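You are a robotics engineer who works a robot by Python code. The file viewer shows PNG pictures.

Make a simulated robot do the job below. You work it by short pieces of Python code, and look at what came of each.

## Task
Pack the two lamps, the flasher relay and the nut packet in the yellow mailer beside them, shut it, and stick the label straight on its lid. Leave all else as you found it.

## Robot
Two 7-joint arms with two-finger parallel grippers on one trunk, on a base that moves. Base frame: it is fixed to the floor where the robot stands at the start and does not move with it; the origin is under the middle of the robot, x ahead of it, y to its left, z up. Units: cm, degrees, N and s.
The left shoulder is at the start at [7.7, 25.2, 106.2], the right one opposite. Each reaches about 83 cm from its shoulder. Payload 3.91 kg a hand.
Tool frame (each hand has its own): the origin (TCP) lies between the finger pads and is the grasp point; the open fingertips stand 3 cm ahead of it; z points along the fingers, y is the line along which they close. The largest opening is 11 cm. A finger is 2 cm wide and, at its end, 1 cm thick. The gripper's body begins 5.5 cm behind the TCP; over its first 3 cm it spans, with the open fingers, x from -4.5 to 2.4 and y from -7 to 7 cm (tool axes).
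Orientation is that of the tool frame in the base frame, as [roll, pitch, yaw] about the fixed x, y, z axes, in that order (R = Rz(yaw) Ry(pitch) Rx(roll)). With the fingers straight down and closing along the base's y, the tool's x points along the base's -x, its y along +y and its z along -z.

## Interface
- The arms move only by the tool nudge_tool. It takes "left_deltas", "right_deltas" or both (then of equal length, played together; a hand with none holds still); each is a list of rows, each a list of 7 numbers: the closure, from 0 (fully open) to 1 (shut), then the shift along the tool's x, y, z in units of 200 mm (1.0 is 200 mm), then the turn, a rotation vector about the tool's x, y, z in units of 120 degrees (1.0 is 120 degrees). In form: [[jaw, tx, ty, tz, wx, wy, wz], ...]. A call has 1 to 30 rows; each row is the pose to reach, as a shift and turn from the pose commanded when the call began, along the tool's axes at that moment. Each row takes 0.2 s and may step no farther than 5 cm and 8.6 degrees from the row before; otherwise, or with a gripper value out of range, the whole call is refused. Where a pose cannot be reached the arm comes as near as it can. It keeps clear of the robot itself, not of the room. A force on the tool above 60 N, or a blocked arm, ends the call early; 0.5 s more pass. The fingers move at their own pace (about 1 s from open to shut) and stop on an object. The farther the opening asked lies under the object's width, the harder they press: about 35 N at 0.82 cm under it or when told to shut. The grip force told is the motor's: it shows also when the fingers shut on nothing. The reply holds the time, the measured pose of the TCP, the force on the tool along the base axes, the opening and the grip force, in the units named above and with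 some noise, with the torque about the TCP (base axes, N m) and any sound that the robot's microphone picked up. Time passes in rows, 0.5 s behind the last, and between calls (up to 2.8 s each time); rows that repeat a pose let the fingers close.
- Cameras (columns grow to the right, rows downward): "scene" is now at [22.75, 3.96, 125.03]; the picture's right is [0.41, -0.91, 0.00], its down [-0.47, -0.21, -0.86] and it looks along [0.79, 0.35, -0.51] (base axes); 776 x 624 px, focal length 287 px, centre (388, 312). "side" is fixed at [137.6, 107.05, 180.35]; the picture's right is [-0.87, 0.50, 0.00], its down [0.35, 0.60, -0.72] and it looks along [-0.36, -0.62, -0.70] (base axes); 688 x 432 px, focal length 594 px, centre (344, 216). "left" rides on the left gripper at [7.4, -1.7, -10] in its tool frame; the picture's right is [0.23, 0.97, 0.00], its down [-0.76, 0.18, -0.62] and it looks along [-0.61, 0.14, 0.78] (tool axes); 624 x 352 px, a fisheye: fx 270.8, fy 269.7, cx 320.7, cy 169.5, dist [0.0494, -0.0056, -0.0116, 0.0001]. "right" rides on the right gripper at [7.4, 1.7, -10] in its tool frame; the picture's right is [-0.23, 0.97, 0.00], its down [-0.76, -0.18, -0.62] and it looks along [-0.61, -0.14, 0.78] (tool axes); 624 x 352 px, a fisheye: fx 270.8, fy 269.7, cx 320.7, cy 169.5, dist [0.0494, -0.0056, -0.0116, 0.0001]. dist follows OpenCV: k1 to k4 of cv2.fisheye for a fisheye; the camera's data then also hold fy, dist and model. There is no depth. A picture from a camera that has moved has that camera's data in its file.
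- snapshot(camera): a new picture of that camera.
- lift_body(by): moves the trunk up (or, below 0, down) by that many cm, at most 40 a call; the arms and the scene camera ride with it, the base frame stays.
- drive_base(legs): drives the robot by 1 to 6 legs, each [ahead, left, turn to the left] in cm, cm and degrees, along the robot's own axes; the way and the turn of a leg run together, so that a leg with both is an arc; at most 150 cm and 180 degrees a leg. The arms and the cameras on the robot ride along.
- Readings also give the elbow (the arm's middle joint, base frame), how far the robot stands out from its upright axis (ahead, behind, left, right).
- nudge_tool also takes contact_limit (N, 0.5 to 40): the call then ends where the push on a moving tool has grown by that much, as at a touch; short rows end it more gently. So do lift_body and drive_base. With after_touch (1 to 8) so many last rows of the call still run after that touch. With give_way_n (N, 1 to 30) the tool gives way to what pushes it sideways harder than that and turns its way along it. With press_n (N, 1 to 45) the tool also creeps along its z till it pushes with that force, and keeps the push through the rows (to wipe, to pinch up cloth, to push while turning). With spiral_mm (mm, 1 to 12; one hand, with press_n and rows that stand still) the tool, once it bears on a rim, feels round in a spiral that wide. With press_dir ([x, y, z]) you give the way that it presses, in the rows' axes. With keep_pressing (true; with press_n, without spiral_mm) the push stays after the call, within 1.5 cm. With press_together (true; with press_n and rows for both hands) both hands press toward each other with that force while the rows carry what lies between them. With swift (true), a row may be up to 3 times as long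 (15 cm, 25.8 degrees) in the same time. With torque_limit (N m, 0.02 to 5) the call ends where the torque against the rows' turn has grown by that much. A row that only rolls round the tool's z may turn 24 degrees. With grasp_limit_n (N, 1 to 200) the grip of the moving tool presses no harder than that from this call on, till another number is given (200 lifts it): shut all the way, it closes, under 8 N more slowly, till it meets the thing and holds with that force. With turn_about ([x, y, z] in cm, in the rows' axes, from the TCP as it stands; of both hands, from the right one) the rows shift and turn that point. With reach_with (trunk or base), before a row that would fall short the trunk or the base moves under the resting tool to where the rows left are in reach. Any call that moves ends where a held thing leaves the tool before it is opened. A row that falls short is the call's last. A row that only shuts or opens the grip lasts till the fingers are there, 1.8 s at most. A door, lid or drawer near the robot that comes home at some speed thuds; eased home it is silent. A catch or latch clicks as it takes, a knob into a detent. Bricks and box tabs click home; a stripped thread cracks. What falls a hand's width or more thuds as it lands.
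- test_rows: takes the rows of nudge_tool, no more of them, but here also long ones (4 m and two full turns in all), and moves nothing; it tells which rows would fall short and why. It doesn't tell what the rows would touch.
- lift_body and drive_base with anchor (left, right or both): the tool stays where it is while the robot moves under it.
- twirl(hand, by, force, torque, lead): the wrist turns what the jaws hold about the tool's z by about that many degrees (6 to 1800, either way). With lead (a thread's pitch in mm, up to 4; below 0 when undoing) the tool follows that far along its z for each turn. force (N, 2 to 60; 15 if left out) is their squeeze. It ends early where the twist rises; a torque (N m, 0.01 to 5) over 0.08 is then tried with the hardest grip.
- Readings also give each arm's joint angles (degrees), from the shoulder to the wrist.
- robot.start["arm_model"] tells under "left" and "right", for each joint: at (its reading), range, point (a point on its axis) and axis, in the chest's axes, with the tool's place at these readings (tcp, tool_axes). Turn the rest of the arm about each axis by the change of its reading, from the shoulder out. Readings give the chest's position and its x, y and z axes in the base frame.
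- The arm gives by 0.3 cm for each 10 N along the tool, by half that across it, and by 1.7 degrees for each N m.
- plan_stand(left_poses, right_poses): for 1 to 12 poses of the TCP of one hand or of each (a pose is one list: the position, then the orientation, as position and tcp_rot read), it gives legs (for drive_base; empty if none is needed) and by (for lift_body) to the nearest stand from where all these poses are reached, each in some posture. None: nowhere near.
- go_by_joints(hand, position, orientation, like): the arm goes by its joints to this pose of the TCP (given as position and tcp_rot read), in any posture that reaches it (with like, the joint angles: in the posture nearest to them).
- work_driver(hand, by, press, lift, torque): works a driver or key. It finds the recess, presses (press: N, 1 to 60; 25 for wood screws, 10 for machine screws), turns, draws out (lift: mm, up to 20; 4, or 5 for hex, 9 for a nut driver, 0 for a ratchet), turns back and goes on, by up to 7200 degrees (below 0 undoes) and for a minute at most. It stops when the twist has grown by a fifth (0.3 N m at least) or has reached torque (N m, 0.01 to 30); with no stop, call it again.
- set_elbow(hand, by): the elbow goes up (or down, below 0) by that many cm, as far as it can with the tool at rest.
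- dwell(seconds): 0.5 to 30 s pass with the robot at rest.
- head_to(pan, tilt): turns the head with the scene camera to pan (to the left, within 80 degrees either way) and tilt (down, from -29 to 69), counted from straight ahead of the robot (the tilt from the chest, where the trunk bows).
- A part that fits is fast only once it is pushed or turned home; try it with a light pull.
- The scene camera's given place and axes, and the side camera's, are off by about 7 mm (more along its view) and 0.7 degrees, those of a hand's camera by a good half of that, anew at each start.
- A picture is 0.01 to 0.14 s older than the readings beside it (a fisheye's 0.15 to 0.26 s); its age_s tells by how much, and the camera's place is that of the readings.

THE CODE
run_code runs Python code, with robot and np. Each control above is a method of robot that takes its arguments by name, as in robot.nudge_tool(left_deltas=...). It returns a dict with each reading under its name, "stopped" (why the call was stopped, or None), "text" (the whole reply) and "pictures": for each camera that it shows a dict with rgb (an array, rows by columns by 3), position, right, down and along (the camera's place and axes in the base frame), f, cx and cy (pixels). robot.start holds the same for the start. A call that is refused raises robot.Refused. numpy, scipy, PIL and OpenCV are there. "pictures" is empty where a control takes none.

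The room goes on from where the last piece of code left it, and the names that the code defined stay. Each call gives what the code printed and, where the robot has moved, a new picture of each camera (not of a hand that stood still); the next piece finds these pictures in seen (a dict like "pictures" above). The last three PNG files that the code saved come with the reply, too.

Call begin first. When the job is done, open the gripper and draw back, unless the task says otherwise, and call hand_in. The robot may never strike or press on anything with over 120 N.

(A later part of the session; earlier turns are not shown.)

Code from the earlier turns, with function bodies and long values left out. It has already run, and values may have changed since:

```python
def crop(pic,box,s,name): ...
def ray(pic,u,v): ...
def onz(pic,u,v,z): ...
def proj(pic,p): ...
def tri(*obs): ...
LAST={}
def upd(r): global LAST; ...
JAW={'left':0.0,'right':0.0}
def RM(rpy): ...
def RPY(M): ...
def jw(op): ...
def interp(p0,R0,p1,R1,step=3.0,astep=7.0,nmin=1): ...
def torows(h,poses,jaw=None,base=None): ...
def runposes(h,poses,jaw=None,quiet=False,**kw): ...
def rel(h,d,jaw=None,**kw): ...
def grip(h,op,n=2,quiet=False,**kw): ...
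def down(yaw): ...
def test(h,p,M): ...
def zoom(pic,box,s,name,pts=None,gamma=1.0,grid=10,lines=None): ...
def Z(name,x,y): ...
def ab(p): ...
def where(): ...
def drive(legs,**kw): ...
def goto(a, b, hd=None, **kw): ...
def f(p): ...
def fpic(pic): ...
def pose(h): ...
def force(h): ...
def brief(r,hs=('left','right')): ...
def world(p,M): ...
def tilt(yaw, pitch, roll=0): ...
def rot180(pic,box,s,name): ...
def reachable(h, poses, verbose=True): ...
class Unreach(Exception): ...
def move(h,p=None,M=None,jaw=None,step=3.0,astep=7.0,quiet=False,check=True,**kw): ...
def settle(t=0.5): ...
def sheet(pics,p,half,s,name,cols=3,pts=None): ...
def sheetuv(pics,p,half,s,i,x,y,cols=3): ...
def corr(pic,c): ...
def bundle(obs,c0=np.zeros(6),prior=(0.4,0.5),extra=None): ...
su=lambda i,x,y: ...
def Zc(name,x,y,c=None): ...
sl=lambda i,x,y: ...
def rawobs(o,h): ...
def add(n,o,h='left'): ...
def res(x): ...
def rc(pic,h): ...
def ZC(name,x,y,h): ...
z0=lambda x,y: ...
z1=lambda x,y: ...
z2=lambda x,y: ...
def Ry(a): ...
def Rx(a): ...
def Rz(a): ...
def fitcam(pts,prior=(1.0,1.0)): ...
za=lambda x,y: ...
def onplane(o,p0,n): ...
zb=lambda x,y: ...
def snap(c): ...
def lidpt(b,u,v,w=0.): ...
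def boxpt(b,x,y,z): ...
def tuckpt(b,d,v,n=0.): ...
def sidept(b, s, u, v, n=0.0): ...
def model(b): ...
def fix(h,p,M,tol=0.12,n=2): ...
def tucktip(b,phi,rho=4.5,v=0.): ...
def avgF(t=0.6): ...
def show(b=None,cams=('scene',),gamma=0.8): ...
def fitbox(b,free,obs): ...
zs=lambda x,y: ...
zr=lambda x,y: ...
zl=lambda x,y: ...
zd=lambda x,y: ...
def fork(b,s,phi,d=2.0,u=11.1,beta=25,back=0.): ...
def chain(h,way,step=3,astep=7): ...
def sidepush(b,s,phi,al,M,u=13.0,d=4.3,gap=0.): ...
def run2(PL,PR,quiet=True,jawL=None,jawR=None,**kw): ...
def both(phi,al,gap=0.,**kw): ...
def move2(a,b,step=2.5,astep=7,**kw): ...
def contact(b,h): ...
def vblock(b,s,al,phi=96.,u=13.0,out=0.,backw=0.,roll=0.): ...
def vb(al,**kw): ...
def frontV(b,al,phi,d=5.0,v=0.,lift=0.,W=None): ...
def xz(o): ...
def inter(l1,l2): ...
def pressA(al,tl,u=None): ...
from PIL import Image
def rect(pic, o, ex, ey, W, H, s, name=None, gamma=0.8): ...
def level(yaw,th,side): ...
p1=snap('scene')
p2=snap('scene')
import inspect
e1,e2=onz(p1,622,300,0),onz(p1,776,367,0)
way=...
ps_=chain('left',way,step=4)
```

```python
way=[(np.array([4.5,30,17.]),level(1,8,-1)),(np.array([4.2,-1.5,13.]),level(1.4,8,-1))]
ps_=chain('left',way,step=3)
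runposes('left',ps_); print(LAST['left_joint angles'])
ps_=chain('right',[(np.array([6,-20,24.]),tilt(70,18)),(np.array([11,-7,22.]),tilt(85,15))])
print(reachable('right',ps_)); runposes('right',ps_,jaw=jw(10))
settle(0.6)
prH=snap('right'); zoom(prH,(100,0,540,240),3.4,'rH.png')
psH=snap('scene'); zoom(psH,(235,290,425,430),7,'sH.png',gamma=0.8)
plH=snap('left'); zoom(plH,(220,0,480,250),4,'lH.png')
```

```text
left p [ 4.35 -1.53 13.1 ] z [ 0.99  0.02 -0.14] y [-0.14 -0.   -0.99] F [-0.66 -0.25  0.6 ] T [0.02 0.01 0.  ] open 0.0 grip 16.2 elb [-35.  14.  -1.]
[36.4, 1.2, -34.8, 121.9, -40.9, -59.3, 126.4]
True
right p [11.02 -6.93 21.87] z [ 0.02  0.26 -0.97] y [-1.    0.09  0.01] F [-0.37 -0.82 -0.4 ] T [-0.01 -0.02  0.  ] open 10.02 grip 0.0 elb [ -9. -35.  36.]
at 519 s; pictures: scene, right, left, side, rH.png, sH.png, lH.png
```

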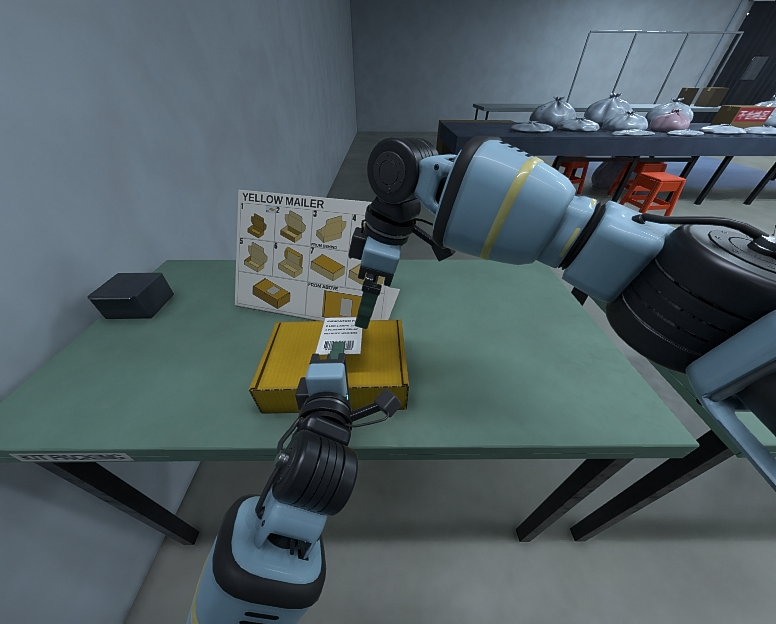

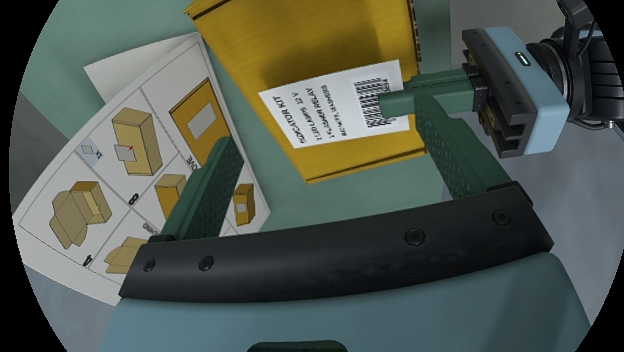

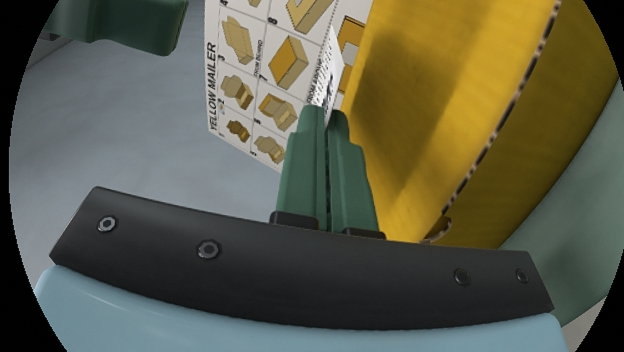

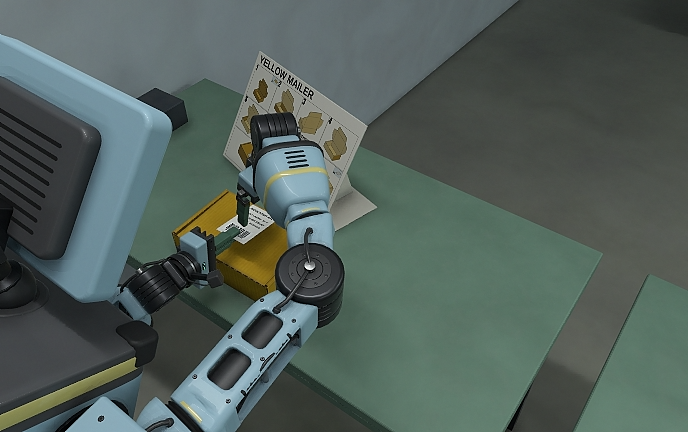

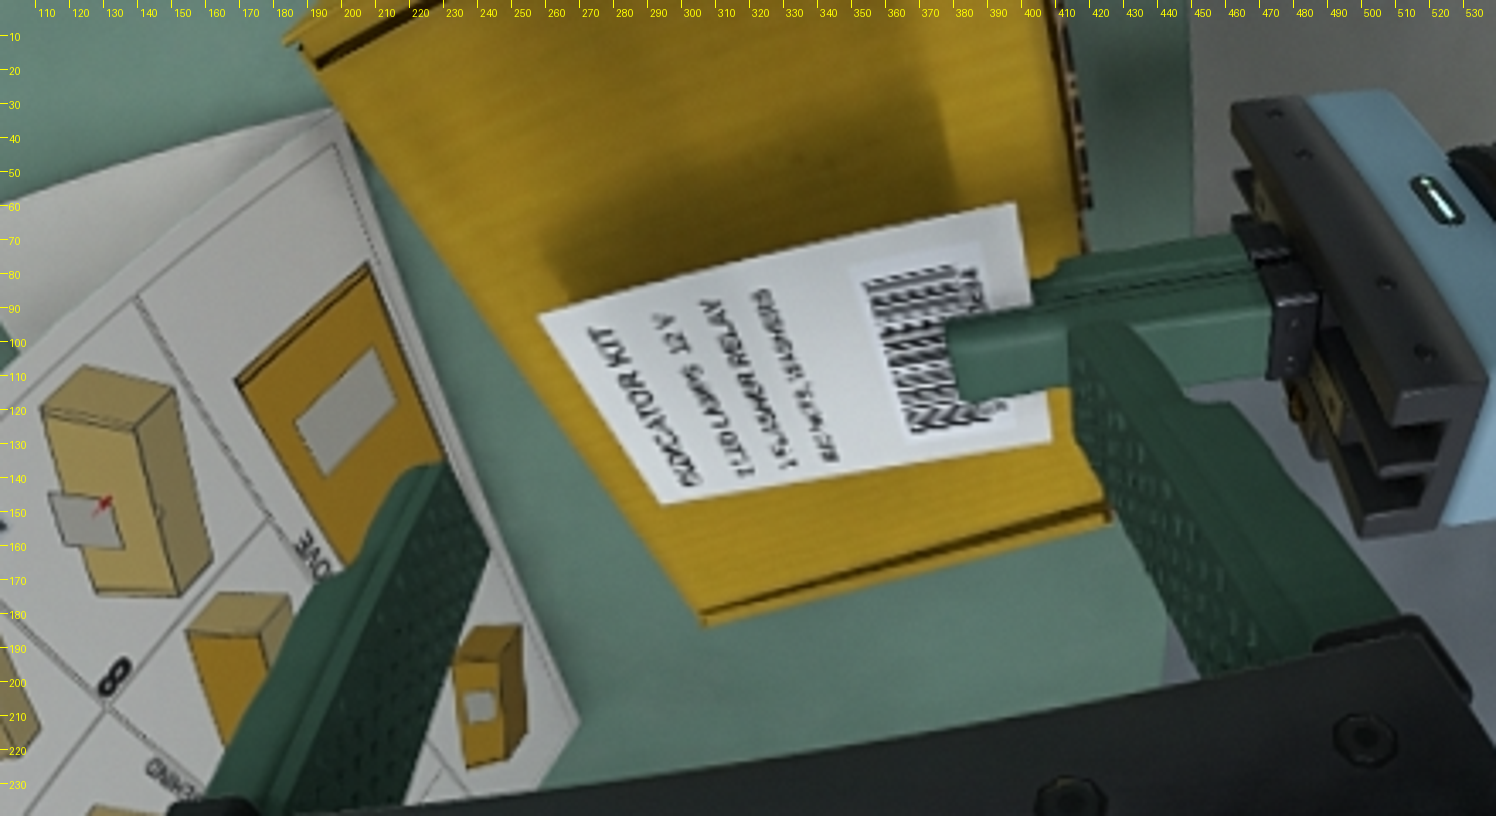

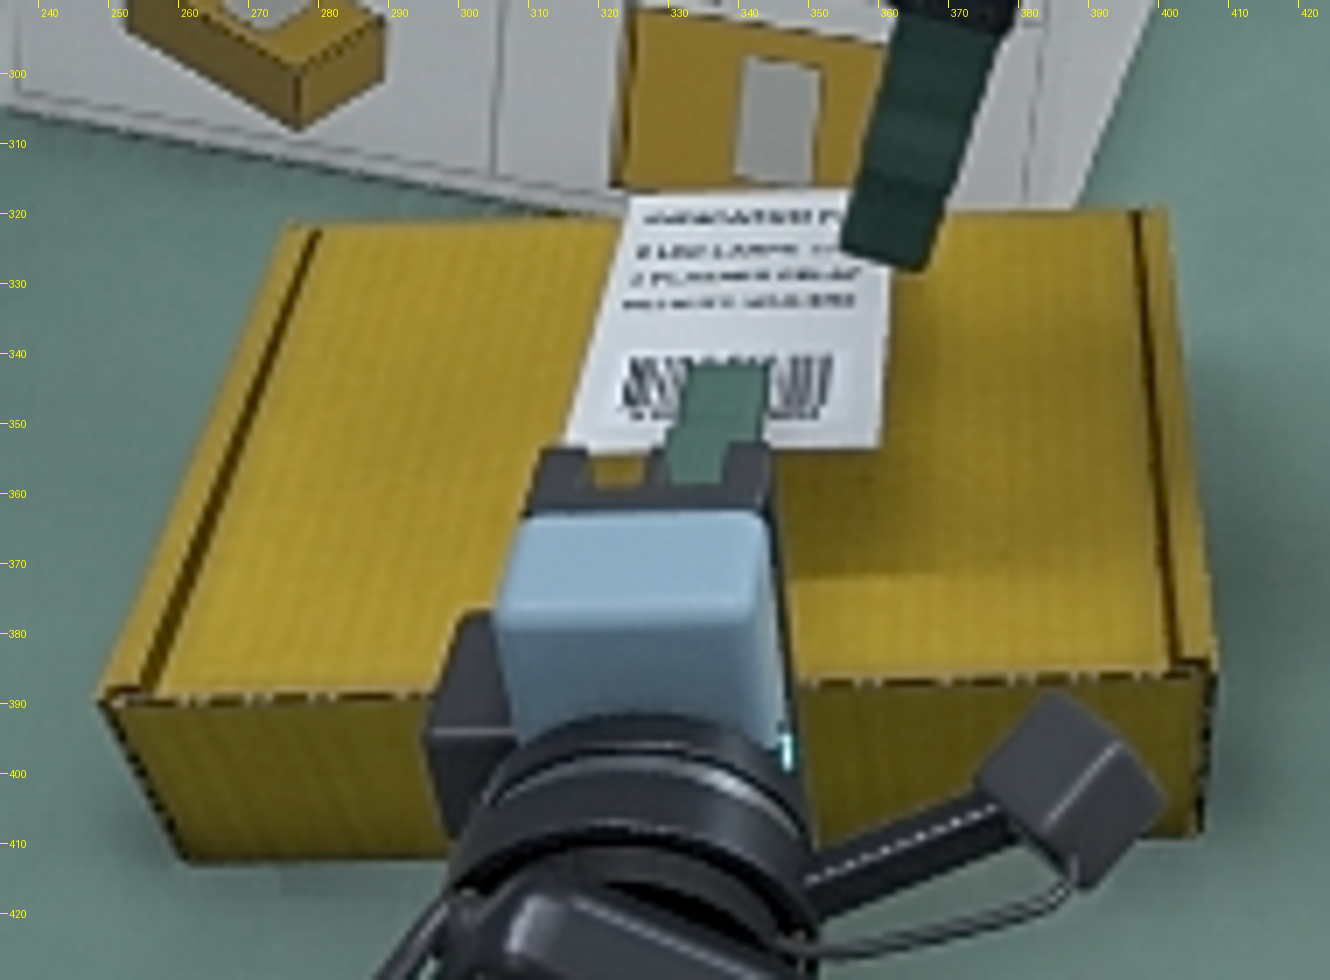

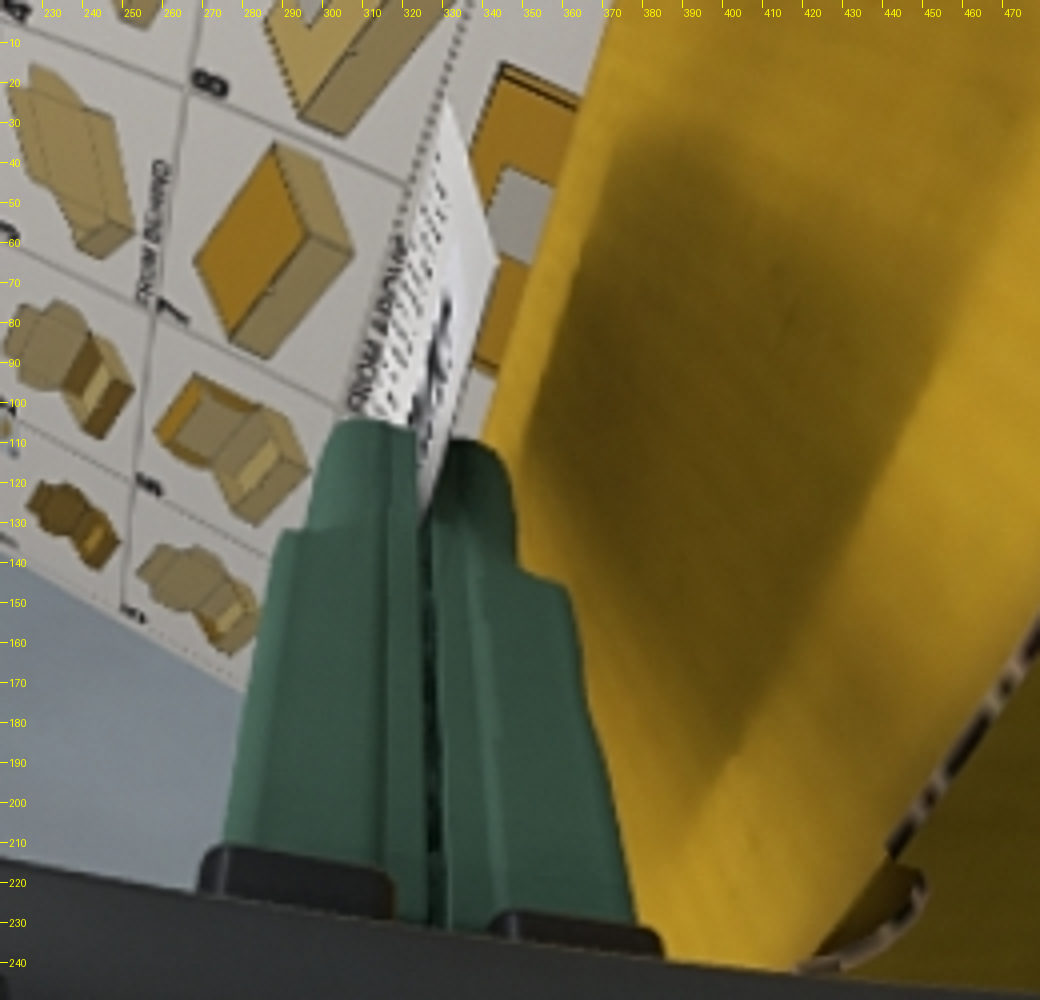

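```python
lNR=tri(Z('rH.png',1017,201),Z('sH.png',880,447),Z('lH.png',500,263))[0]
lNL=tri(Z('rH.png',1052,441),Z('sH.png',562,453))[0]
lFL=tri(Z('rH.png',662,505),Z('sH.png',630,196))[0]
lFR=tri(Z('rH.png',537,315),Z('lH.png',447,96))[0]
p,M=pose('left')
for n,v in dict(NR=lNR,NL=lNL,FL=lFL,FR=lFR).items(): print(n,v,'tool',M.T@(v-p))
# on label plane
pl0=p; nrm=M[:,1]
q=[onplane(Z('rH.png',*c),pl0,nrm) for c in ((1017,201),(1052,441),(662,505),(537,315))]
for v in q: print(v, M.T@(v-p))
ang=lambda a,b: np.degrees(np.arctan2((b-a)[1],(b-a)[0]))
print('label yaw',ang(q[0],q[3]),ang(q[1],q[2]),ang(q[0],q[1])-90,ang(q[3],q[2])-90)
bBL=tri(Z('rH.png',703,628),Z('sH.png',287,222)); bBR=tri(Z('rH.png',281,43),Z('sH.png',1166,205)); bFL=tri(Z('rH.png',1112,522),Z('sH.png',96,700))
print(bBL,bBR,bFL)
b1=[onz(*Z('rH.png',*c),7.7) for c in ((703,628),(281,43),(1112,522))]
print(b1,'box yaw r',ang(b1[1],b1[0])-90,ang(b1[2],b1[0]))
b2=[onz(*Z('sH.png',*c),7.7) for c in ((287,222),(1166,205),(96,700),(1218,672))]
print(b2,'box yaw s',ang(b2[1],b2[0])-90,ang(b2[3],b2[2])-90,ang(b2[2],b2[0]),ang(b2[3],b2[1]))
```

```text
NR [ 5.09 -5.44 13.07] tool [ 3.95 -0.05  0.65]
NL [ 5.    2.21 12.92] tool [-3.7   0.09  0.75]
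FL [16.32  2.55 11.22] tool [-3.78  0.17 12.21]
FR [16.31 -5.18 11.47] tool [ 3.95 -0.05 11.99]
[ 5.09 -5.62 13.02] [4.13 0.   0.65]
[ 4.98  1.97 13.01] [-3.46 -0.    0.72]
[16.14  2.19 11.42] [-3.43  0.   11.99]
[16.29 -5.38 11.42] [ 4.14  0.   11.97]
label yaw 1.2624454738778326 1.154511807983077 0.7867724340392215 1.1682681140142535
(array([19.24, 14.12,  7.67]), [0.09, 0.09]) (array([ 19.88, -13.28,   7.82]), [0.07, 0.07]) (array([ 1.76, 13.76,  7.62]), [0.12, 0.12])
[array([19.15, 13.95,  7.7 ]), array([ 19.9 , -13.33,   7.7 ]), array([ 1.75, 13.48,  7.7 ])] box yaw r 1.5832926004387105 1.5472090340016995
[array([19.33, 14.17,  7.7 ]), array([ 20.06, -13.24,   7.7 ]), array([ 1.81, 13.83,  7.7 ]), array([  2.44, -13.66,   7.7 ])] box yaw s 1.5229606823798179 1.2977208973160828 1.1167795758092909 1.3822531301484282
at 519 s; pictures: none, as the robot has not moved
```

```python
MP=level(1.6,10,-1)
pp=np.array([4.75,-1.76,10.5])
move('left',pp,MP,step=1.0); fix('left',pp,MP,0.1)
T0=avgF()[2]; print('T0',T0)
for z in (10.15,9.95,9.8,9.7,9.6,9.5):
    move('left',np.array([4.75,-1.76,z]),MP,quiet=True,step=0.3)
    a=avgF(); print(z,pose('left')[0],'F',a[0],'T',a[2])
    if a[2][1]-T0[1]<-0.06: break
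prH=snap('right'); zoom(prH,(170,0,500,220),4.4,'rH.png')
plH=snap('left'); zoom(plH,(220,0,480,250),4,'lH.png')
p,M=pose('left'); print(p,M)
```

```text
left p [ 4.7  -1.78 10.37] z [ 0.98  0.03 -0.17] y [-0.17 -0.01 -0.98] F [ 0.36  0.06 -0.1 ] T [ 0.03  0.01 -0.04] open 0.0 grip 16.3 elb [-36.  14.  -1.]
T0 [ 0.   -0.01  0.01]
10.15 [ 4.66 -1.59 10.28] F [-0.06 -0.63  0.  ] T [ 0.   -0.02  0.03]
9.95 [ 4.89 -1.91  9.9 ] F [-0.36 -0.06 -0.2 ] T [ 0.02  0.02 -0.01]
9.8 [ 4.65 -1.76  9.73] F [0.3  0.41 0.8 ] T [ 0.02 -0.05 -0.03]
9.7 [ 4.88 -1.6   9.83] F [0.11 0.5  1.3 ] T [ 0.05 -0.07  0.01]
9.6 [ 4.6  -1.87  9.67] F [0.9  1.02 2.  ] T [-0.02 -0.28  0.09]
[ 4.6  -1.87  9.67] [[ 0.03 -0.17  0.99]
 [-1.   -0.    0.03]
 [-0.   -0.99 -0.17]]
at 528 s; pictures: scene, left, side, rH.png, lH.png
```

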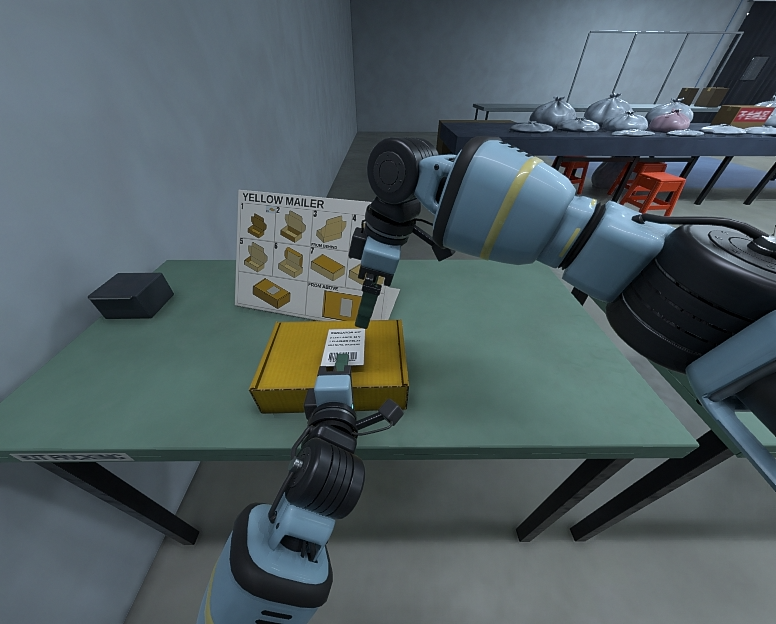

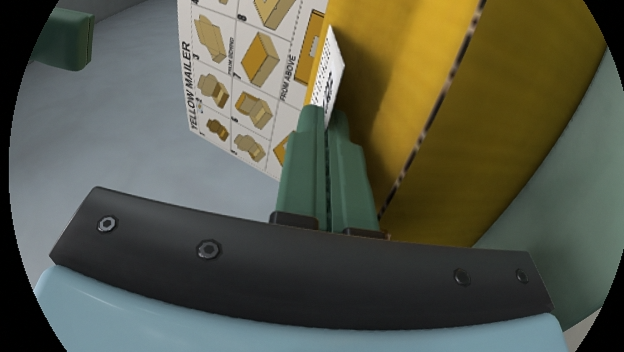

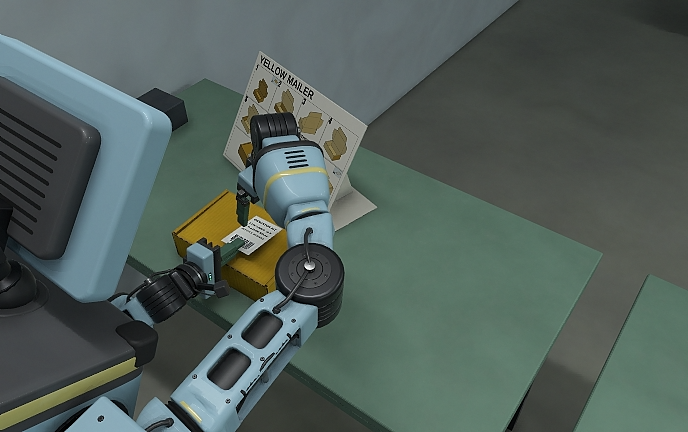

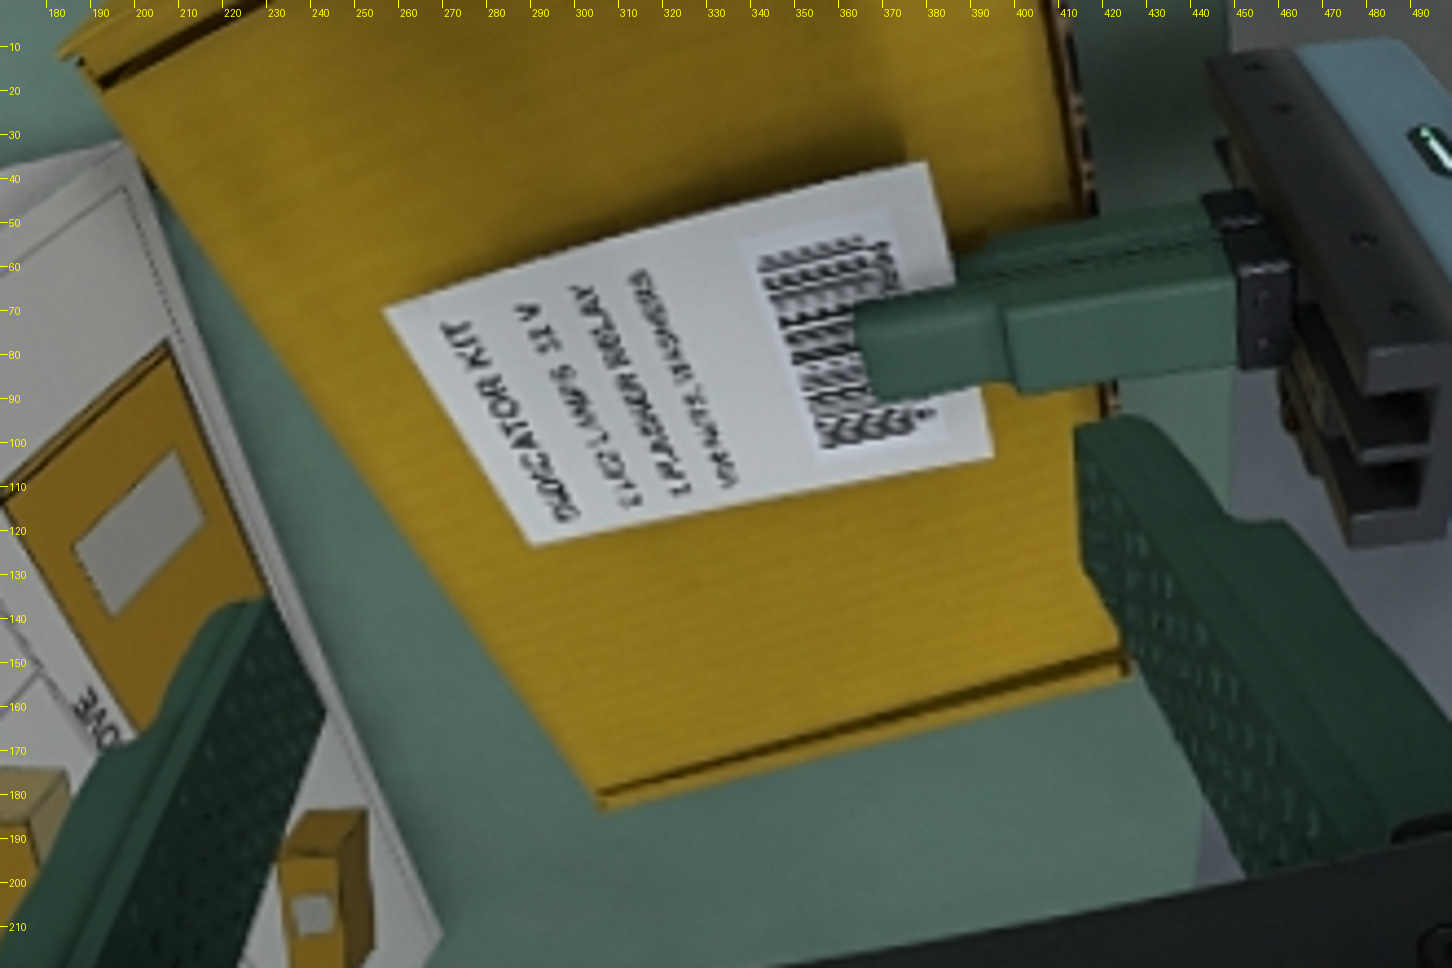

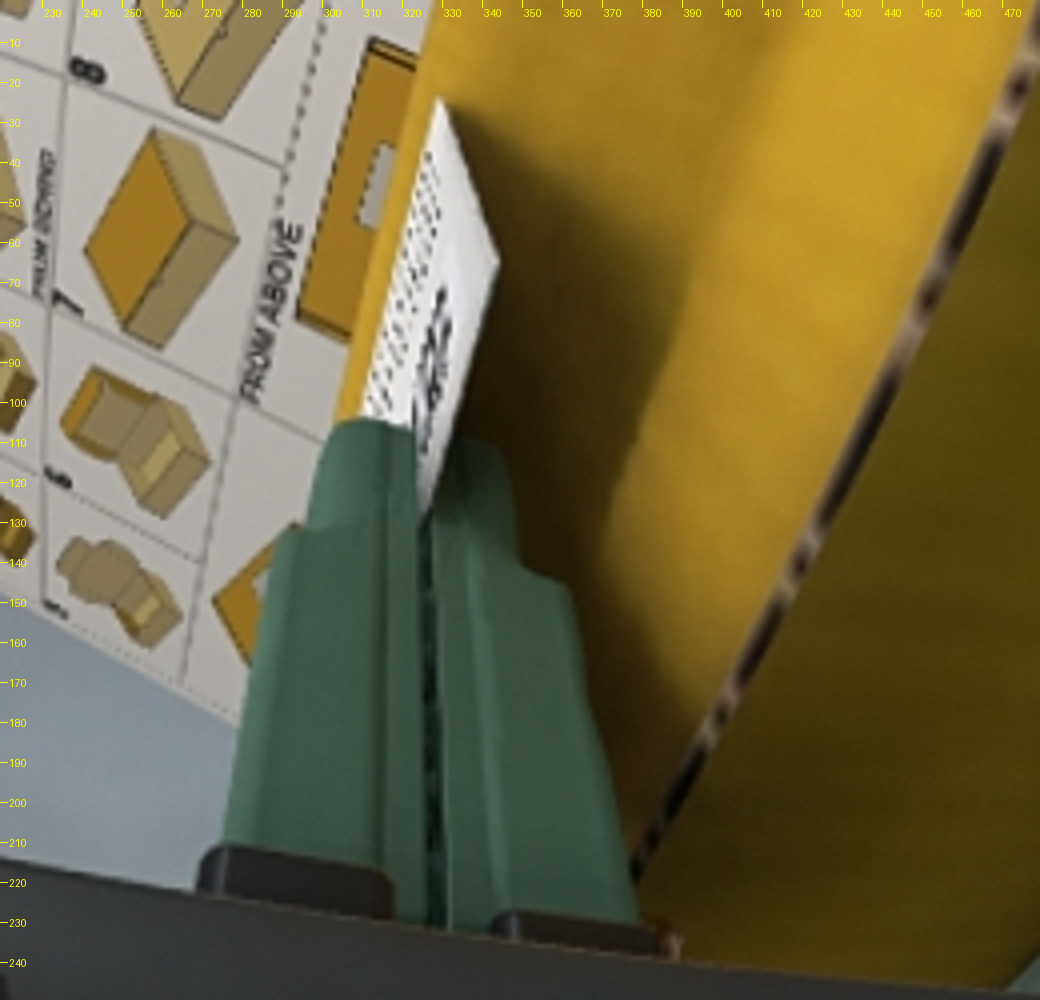

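```python
p,M=pose('left')
q=[onplane(Z('rH.png',*c),p,M[:,1]) for c in ((927,160),(993,457),(531,547),(382,310))]
print(q); print('label yaw',ang(q[0],q[3]),ang(q[1],q[2]),ang(q[0],q[1])-90,ang(q[3],q[2])-90)
b1=[onz(*Z('rH.png',*c),7.7) for c in ((604,812),(55,55),(1130,673))]
print(b1,'box yaw r',ang(b1[1],b1[0])-90,ang(b1[2],b1[0]))
MH=tilt(1.5,15)
ph=np.array([15.5,-1.6,11.0])
ps_=chain('right',[(np.array([15.5,-3,20.]),tilt(40,15)),(ph+np.array([0,0,6]),MH),(ph+np.array([0,0,1.2]),MH)])
print(len(ps_),reachable('right',ps_))
runposes('right',ps_,jaw=jw(3.6))
settle(0.5)
prI=snap('right'); zoom(prI,(120,0,520,240),3.7,'rI.png')
psI=snap('scene'); zoom(psI,(235,250,445,430),6,'sI.png',gamma=0.8)
```

```text
[array([ 5.56, -5.87,  9.52]), array([5.35, 1.68, 9.54]), array([16.62,  2.22,  7.65]), array([16.86, -5.37,  7.62])]
label yaw 2.532414368685169 2.7455346139046712 1.5906905433978693 1.7941530757087776
[array([19.06, 13.94,  7.7 ]), array([ 19.9 , -13.33,   7.7 ]), array([ 1.78, 13.35,  7.7 ])] box yaw r 1.7570669994471046 1.9720970924802985
15 True
right p [15.51 -1.86 12.07] z [ 0.26  0.01 -0.97] y [-0.03  1.    0.01] F [-0.18  0.08  0.4 ] T [ 0.04 -0.03  0.02] open 3.61 grip 0.0 elb [-11. -24.  30.]
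at 532 s; pictures: scene, right, side, rI.png, sI.png
```

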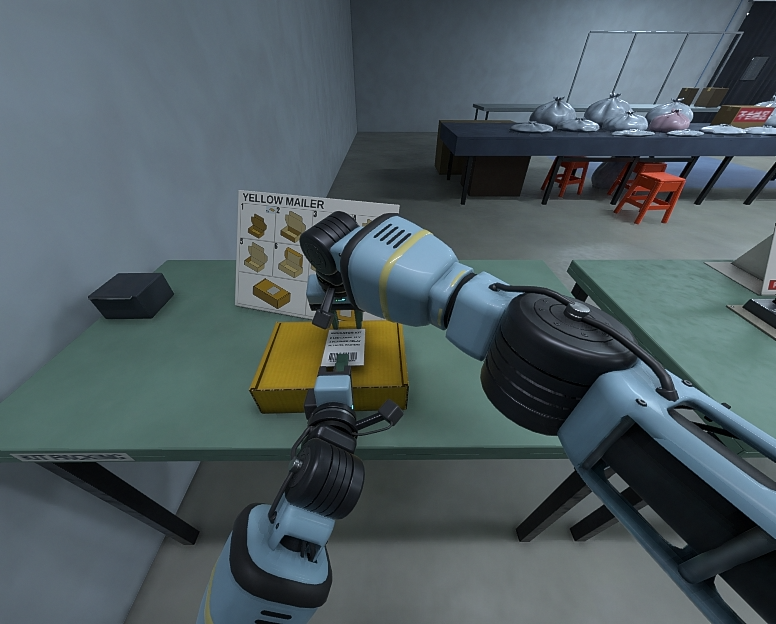

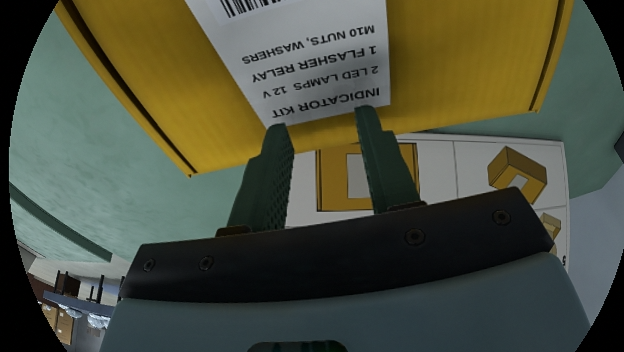

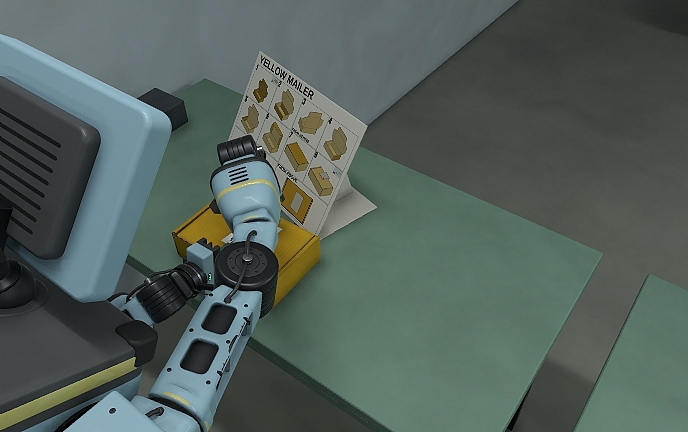

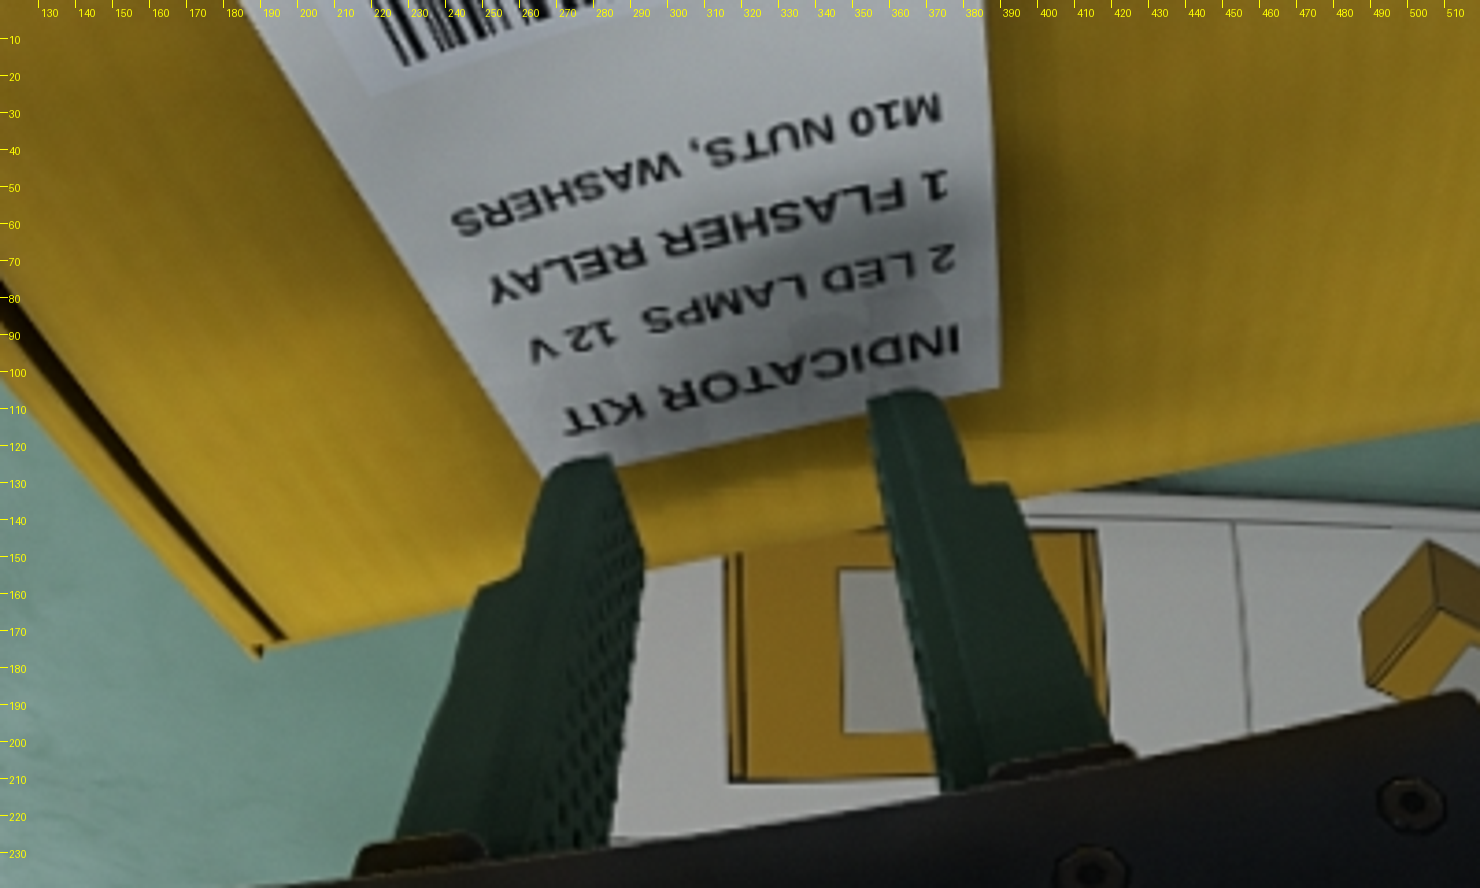

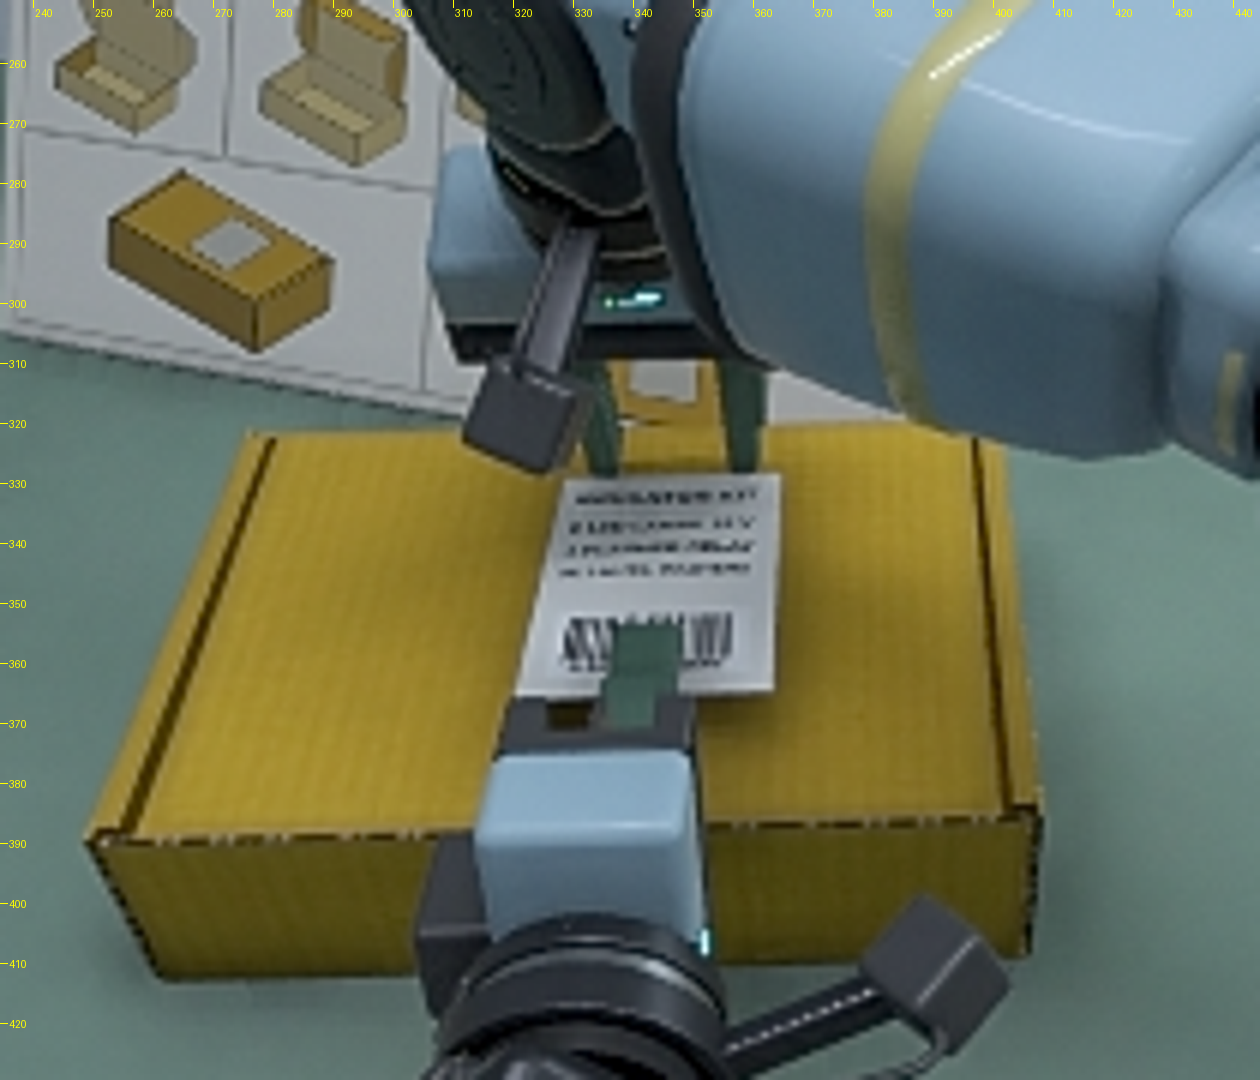

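```python
fe=[onz(*Z('rI.png',*c),7.68) for c in ((615,467),(865,413),(1000,387))]
be=[onz(*Z('rI.png',*c),7.68) for c in ((290,642),(465,610),(1040,497),(1475,424))]
print(fe,ang(fe[0],fe[2])-90); print(be,ang(be[0],be[3])-90,ang(be[1],be[2])-90)
p,M=pose('left')
se=[onplane(Z('rI.png',*c),p,M[:,1]) for c in ((985,5),(1000,387),(255,20),(540,470))]
print(se,ang(se[0],se[1]),ang(se[2],se[3]))
print(np.degrees(np.arctan2(M[1,2],M[0,2])))
```

```text
[array([17.05, -4.21,  7.68]), array([16.91,  0.02,  7.68]), array([16.84,  2.25,  7.68])] 1.8588150365608698
[array([ 19.86, -12.24,   7.68]), array([19.92, -8.18,  7.68]), array([19.64,  2.99,  7.68]), array([19.47, 12.35,  7.68])] 0.9158896175486291 1.4525165666733528
[array([10.11,  2.03,  8.75]), array([16.91,  2.27,  7.61]), array([ 8.11, -5.7 ,  9.09]), array([16.81, -5.46,  7.64])] 2.0181277526678 1.5766255814109722
1.8334684500424008
at 532 s; pictures: none, as the robot has not moved
```

```python
move('right',np.array([15.75,-1.6,11.6]),MH,step=0.5,quiet=True)
move('right',np.array([15.75,-1.6,10.7]),MH,step=0.15,contact_limit=2)
print(LAST.get('stopped'),avgF())
p,M=pose('right')
dn=(M.T@np.array([0,0,-1.])).tolist()
r=robot.nudge_tool(right_deltas=[[JAW['right'],0,0,0,0,0,0]]*4,press_n=4,press_dir=dn,keep_pressing=True); upd(r)
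print(r['stopped'],r['text'][-400:]); brief(LAST)
print(avgF())
prI=snap('right'); zoom(prI,(120,0,520,240),3.7,'rI.png')
plH=snap('left'); zoom(plH,(220,0,480,250),4,'lH.png')
```

```text
STOPPED: stopped in row 7 (right hand): the force on the tool changed by as much as was asked; the commanded pose now lies on the row's line, as far along as the tool got
right p [15.85 -1.5  11.16] z [ 0.26  0.   -0.96] y [-0.02  1.   -0.  ] F [-0.12 -0.27  1.  ] T [0.01 0.03 0.03] open 3.61 grip 0.0 elb [-11. -23.  30.]
stopped in row 7 (right hand): the force on the tool changed by as much as was asked; the commanded pose now lies on the row's line, as far along as the tool got (array([-0.07, -0.41,  1.5 ]), array([ 0. ,  0. , -0.1]), array([-0.03, -0.13,  0.02]), array([ 0.01,  0.02, -0.02]))
None  -80.5, 49.0]
right_elbow: [122.5, 47.76, 109.52]
right joints allow a turn about the tool's z of: [120.0, -140.0]
trunk travel left (down, up): [-38.5, 13.0]
robot x, y, heading: [162.3, 51.18, -155.9]
stands out: [67.6, 29.7, 31.9, 32.0]
chest position: [157.83, 49.31, 113.0]
chest axes: [[-0.805, -0.3596, -0.472], [0.4078, -0.9131, 0.0001], [-0.431, -0.1924, 0.8816]]
head pan, tilt: [0.1, 40.0]
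left p [ 4.56 -1.88  9.7 ] z [ 0.99  0.03 -0.16] y [-0.16 -0.   -0.99] F [ 0.49  0.11 -0.2 ] T [-0.05 -0.14 -0.02] open 0.0 grip 16.6 elb [-36.  14.  -1.]
right p [15.83 -1.49 11.14] z [ 0.27  0.   -0.96] y [-0.02  1.   -0.01] F [ 0.06 -0.36  4.5 ] T [ 0.03  0.03 -0.01] open 3.64 grip 0.0 elb [-11. -23.  30.]
(array([-0.31,  1.02,  0.2 ]), array([ 0.66, -0.96,  3.7 ]), array([-0.05, -0.15,  0.01]), array([ 0.04, -0.01,  0.05]))
at 537 s; pictures: scene, right, side, rI.png, lH.png
```

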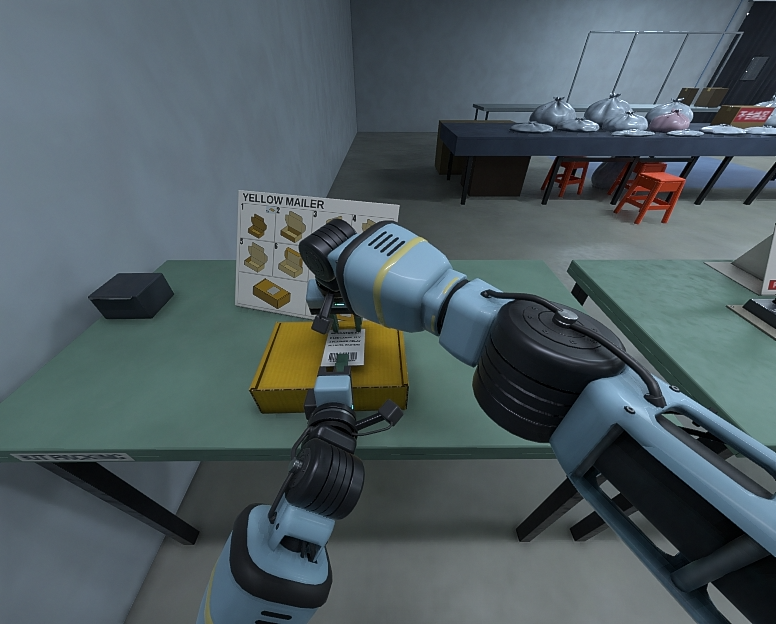

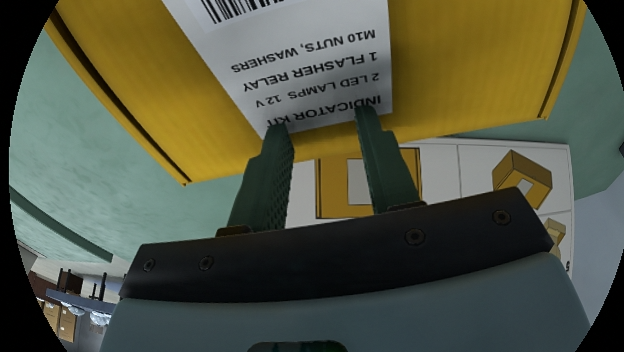

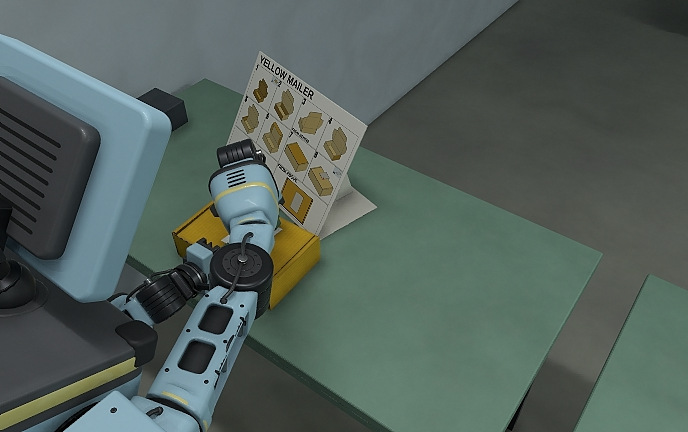

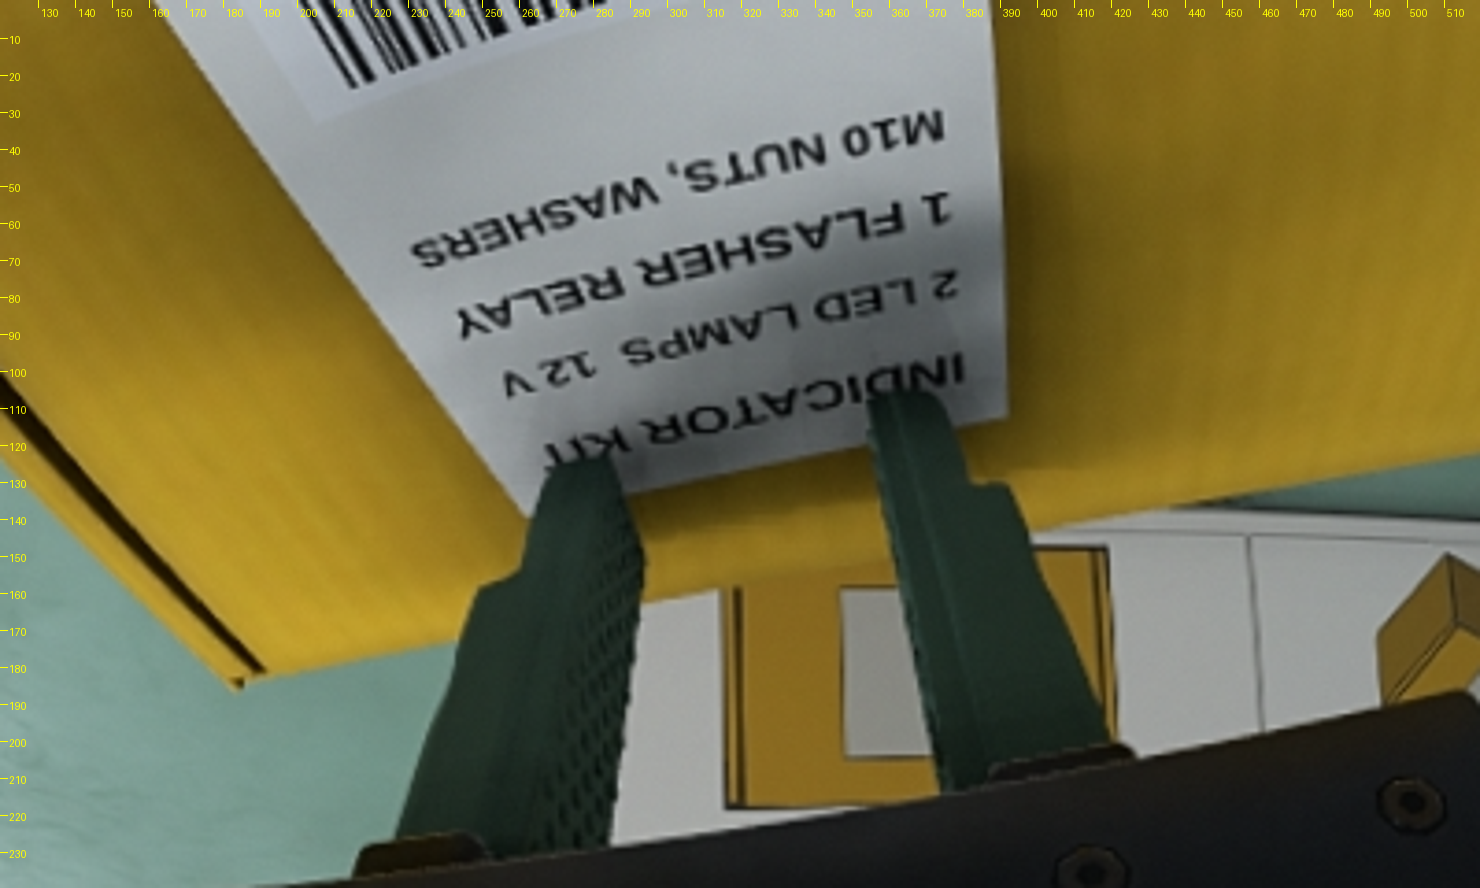

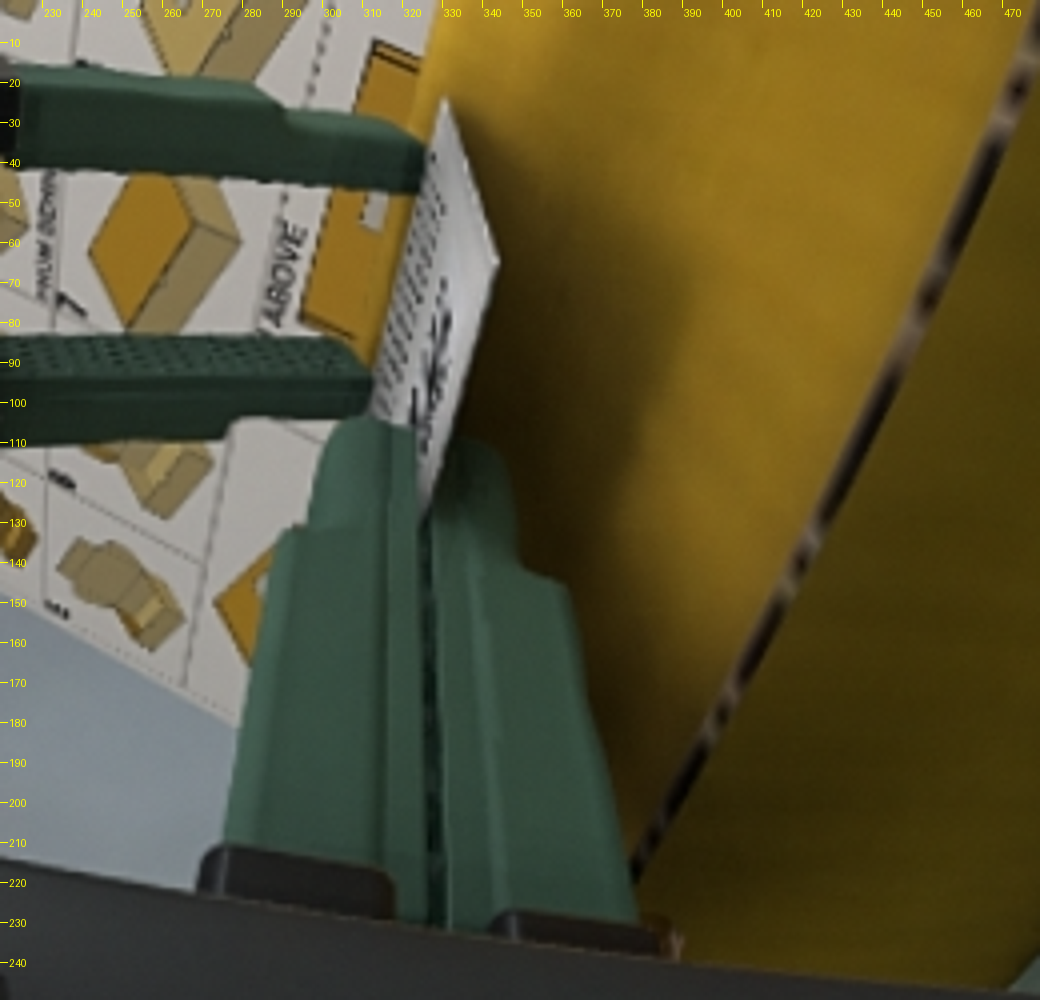

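```python
j=jw(0.9)
r=robot.nudge_tool(left_deltas=[[j,0,-0.2/20,0,0,0,0],[j,0,-0.4/20,0,0,0,0],[j,0,-0.4/20,0,0,0,0],[j,0,-0.4/20,0,0,0,0]]); upd(r); JAW['left']=j
print(r['stopped']); brief(LAST); print(avgF())
plH=snap('left'); zoom(plH,(220,0,480,250),4,'lH.png')
prI=snap('right'); zoom(prI,(120,0,520,240),3.7,'rI.png')
```

```text
None
left p [ 4.73 -1.84 10.  ] z [ 0.99  0.03 -0.16] y [-0.16 -0.   -0.99] F [-0.72  0.11 -0.9 ] T [ 0.    0.   -0.03] open 1.01 grip 0.6 elb [-36.  15.  -1.]
right p [15.83 -1.48 11.13] z [ 0.26  0.   -0.96] y [-0.02  1.   -0.01] F [-0.64 -1.91  4.6 ] T [0.03 0.01 0.03] open 3.6 grip 0.0 elb [-11. -23.  30.]
(array([ 0.21,  0.23, -0.6 ]), array([ 0.69, -1.63,  4.1 ]), array([-0.  ,  0.02,  0.  ]), array([-0.  ,  0.02,  0.  ]))
at 538 s; pictures: scene, left, side, lH.png, rI.png
```

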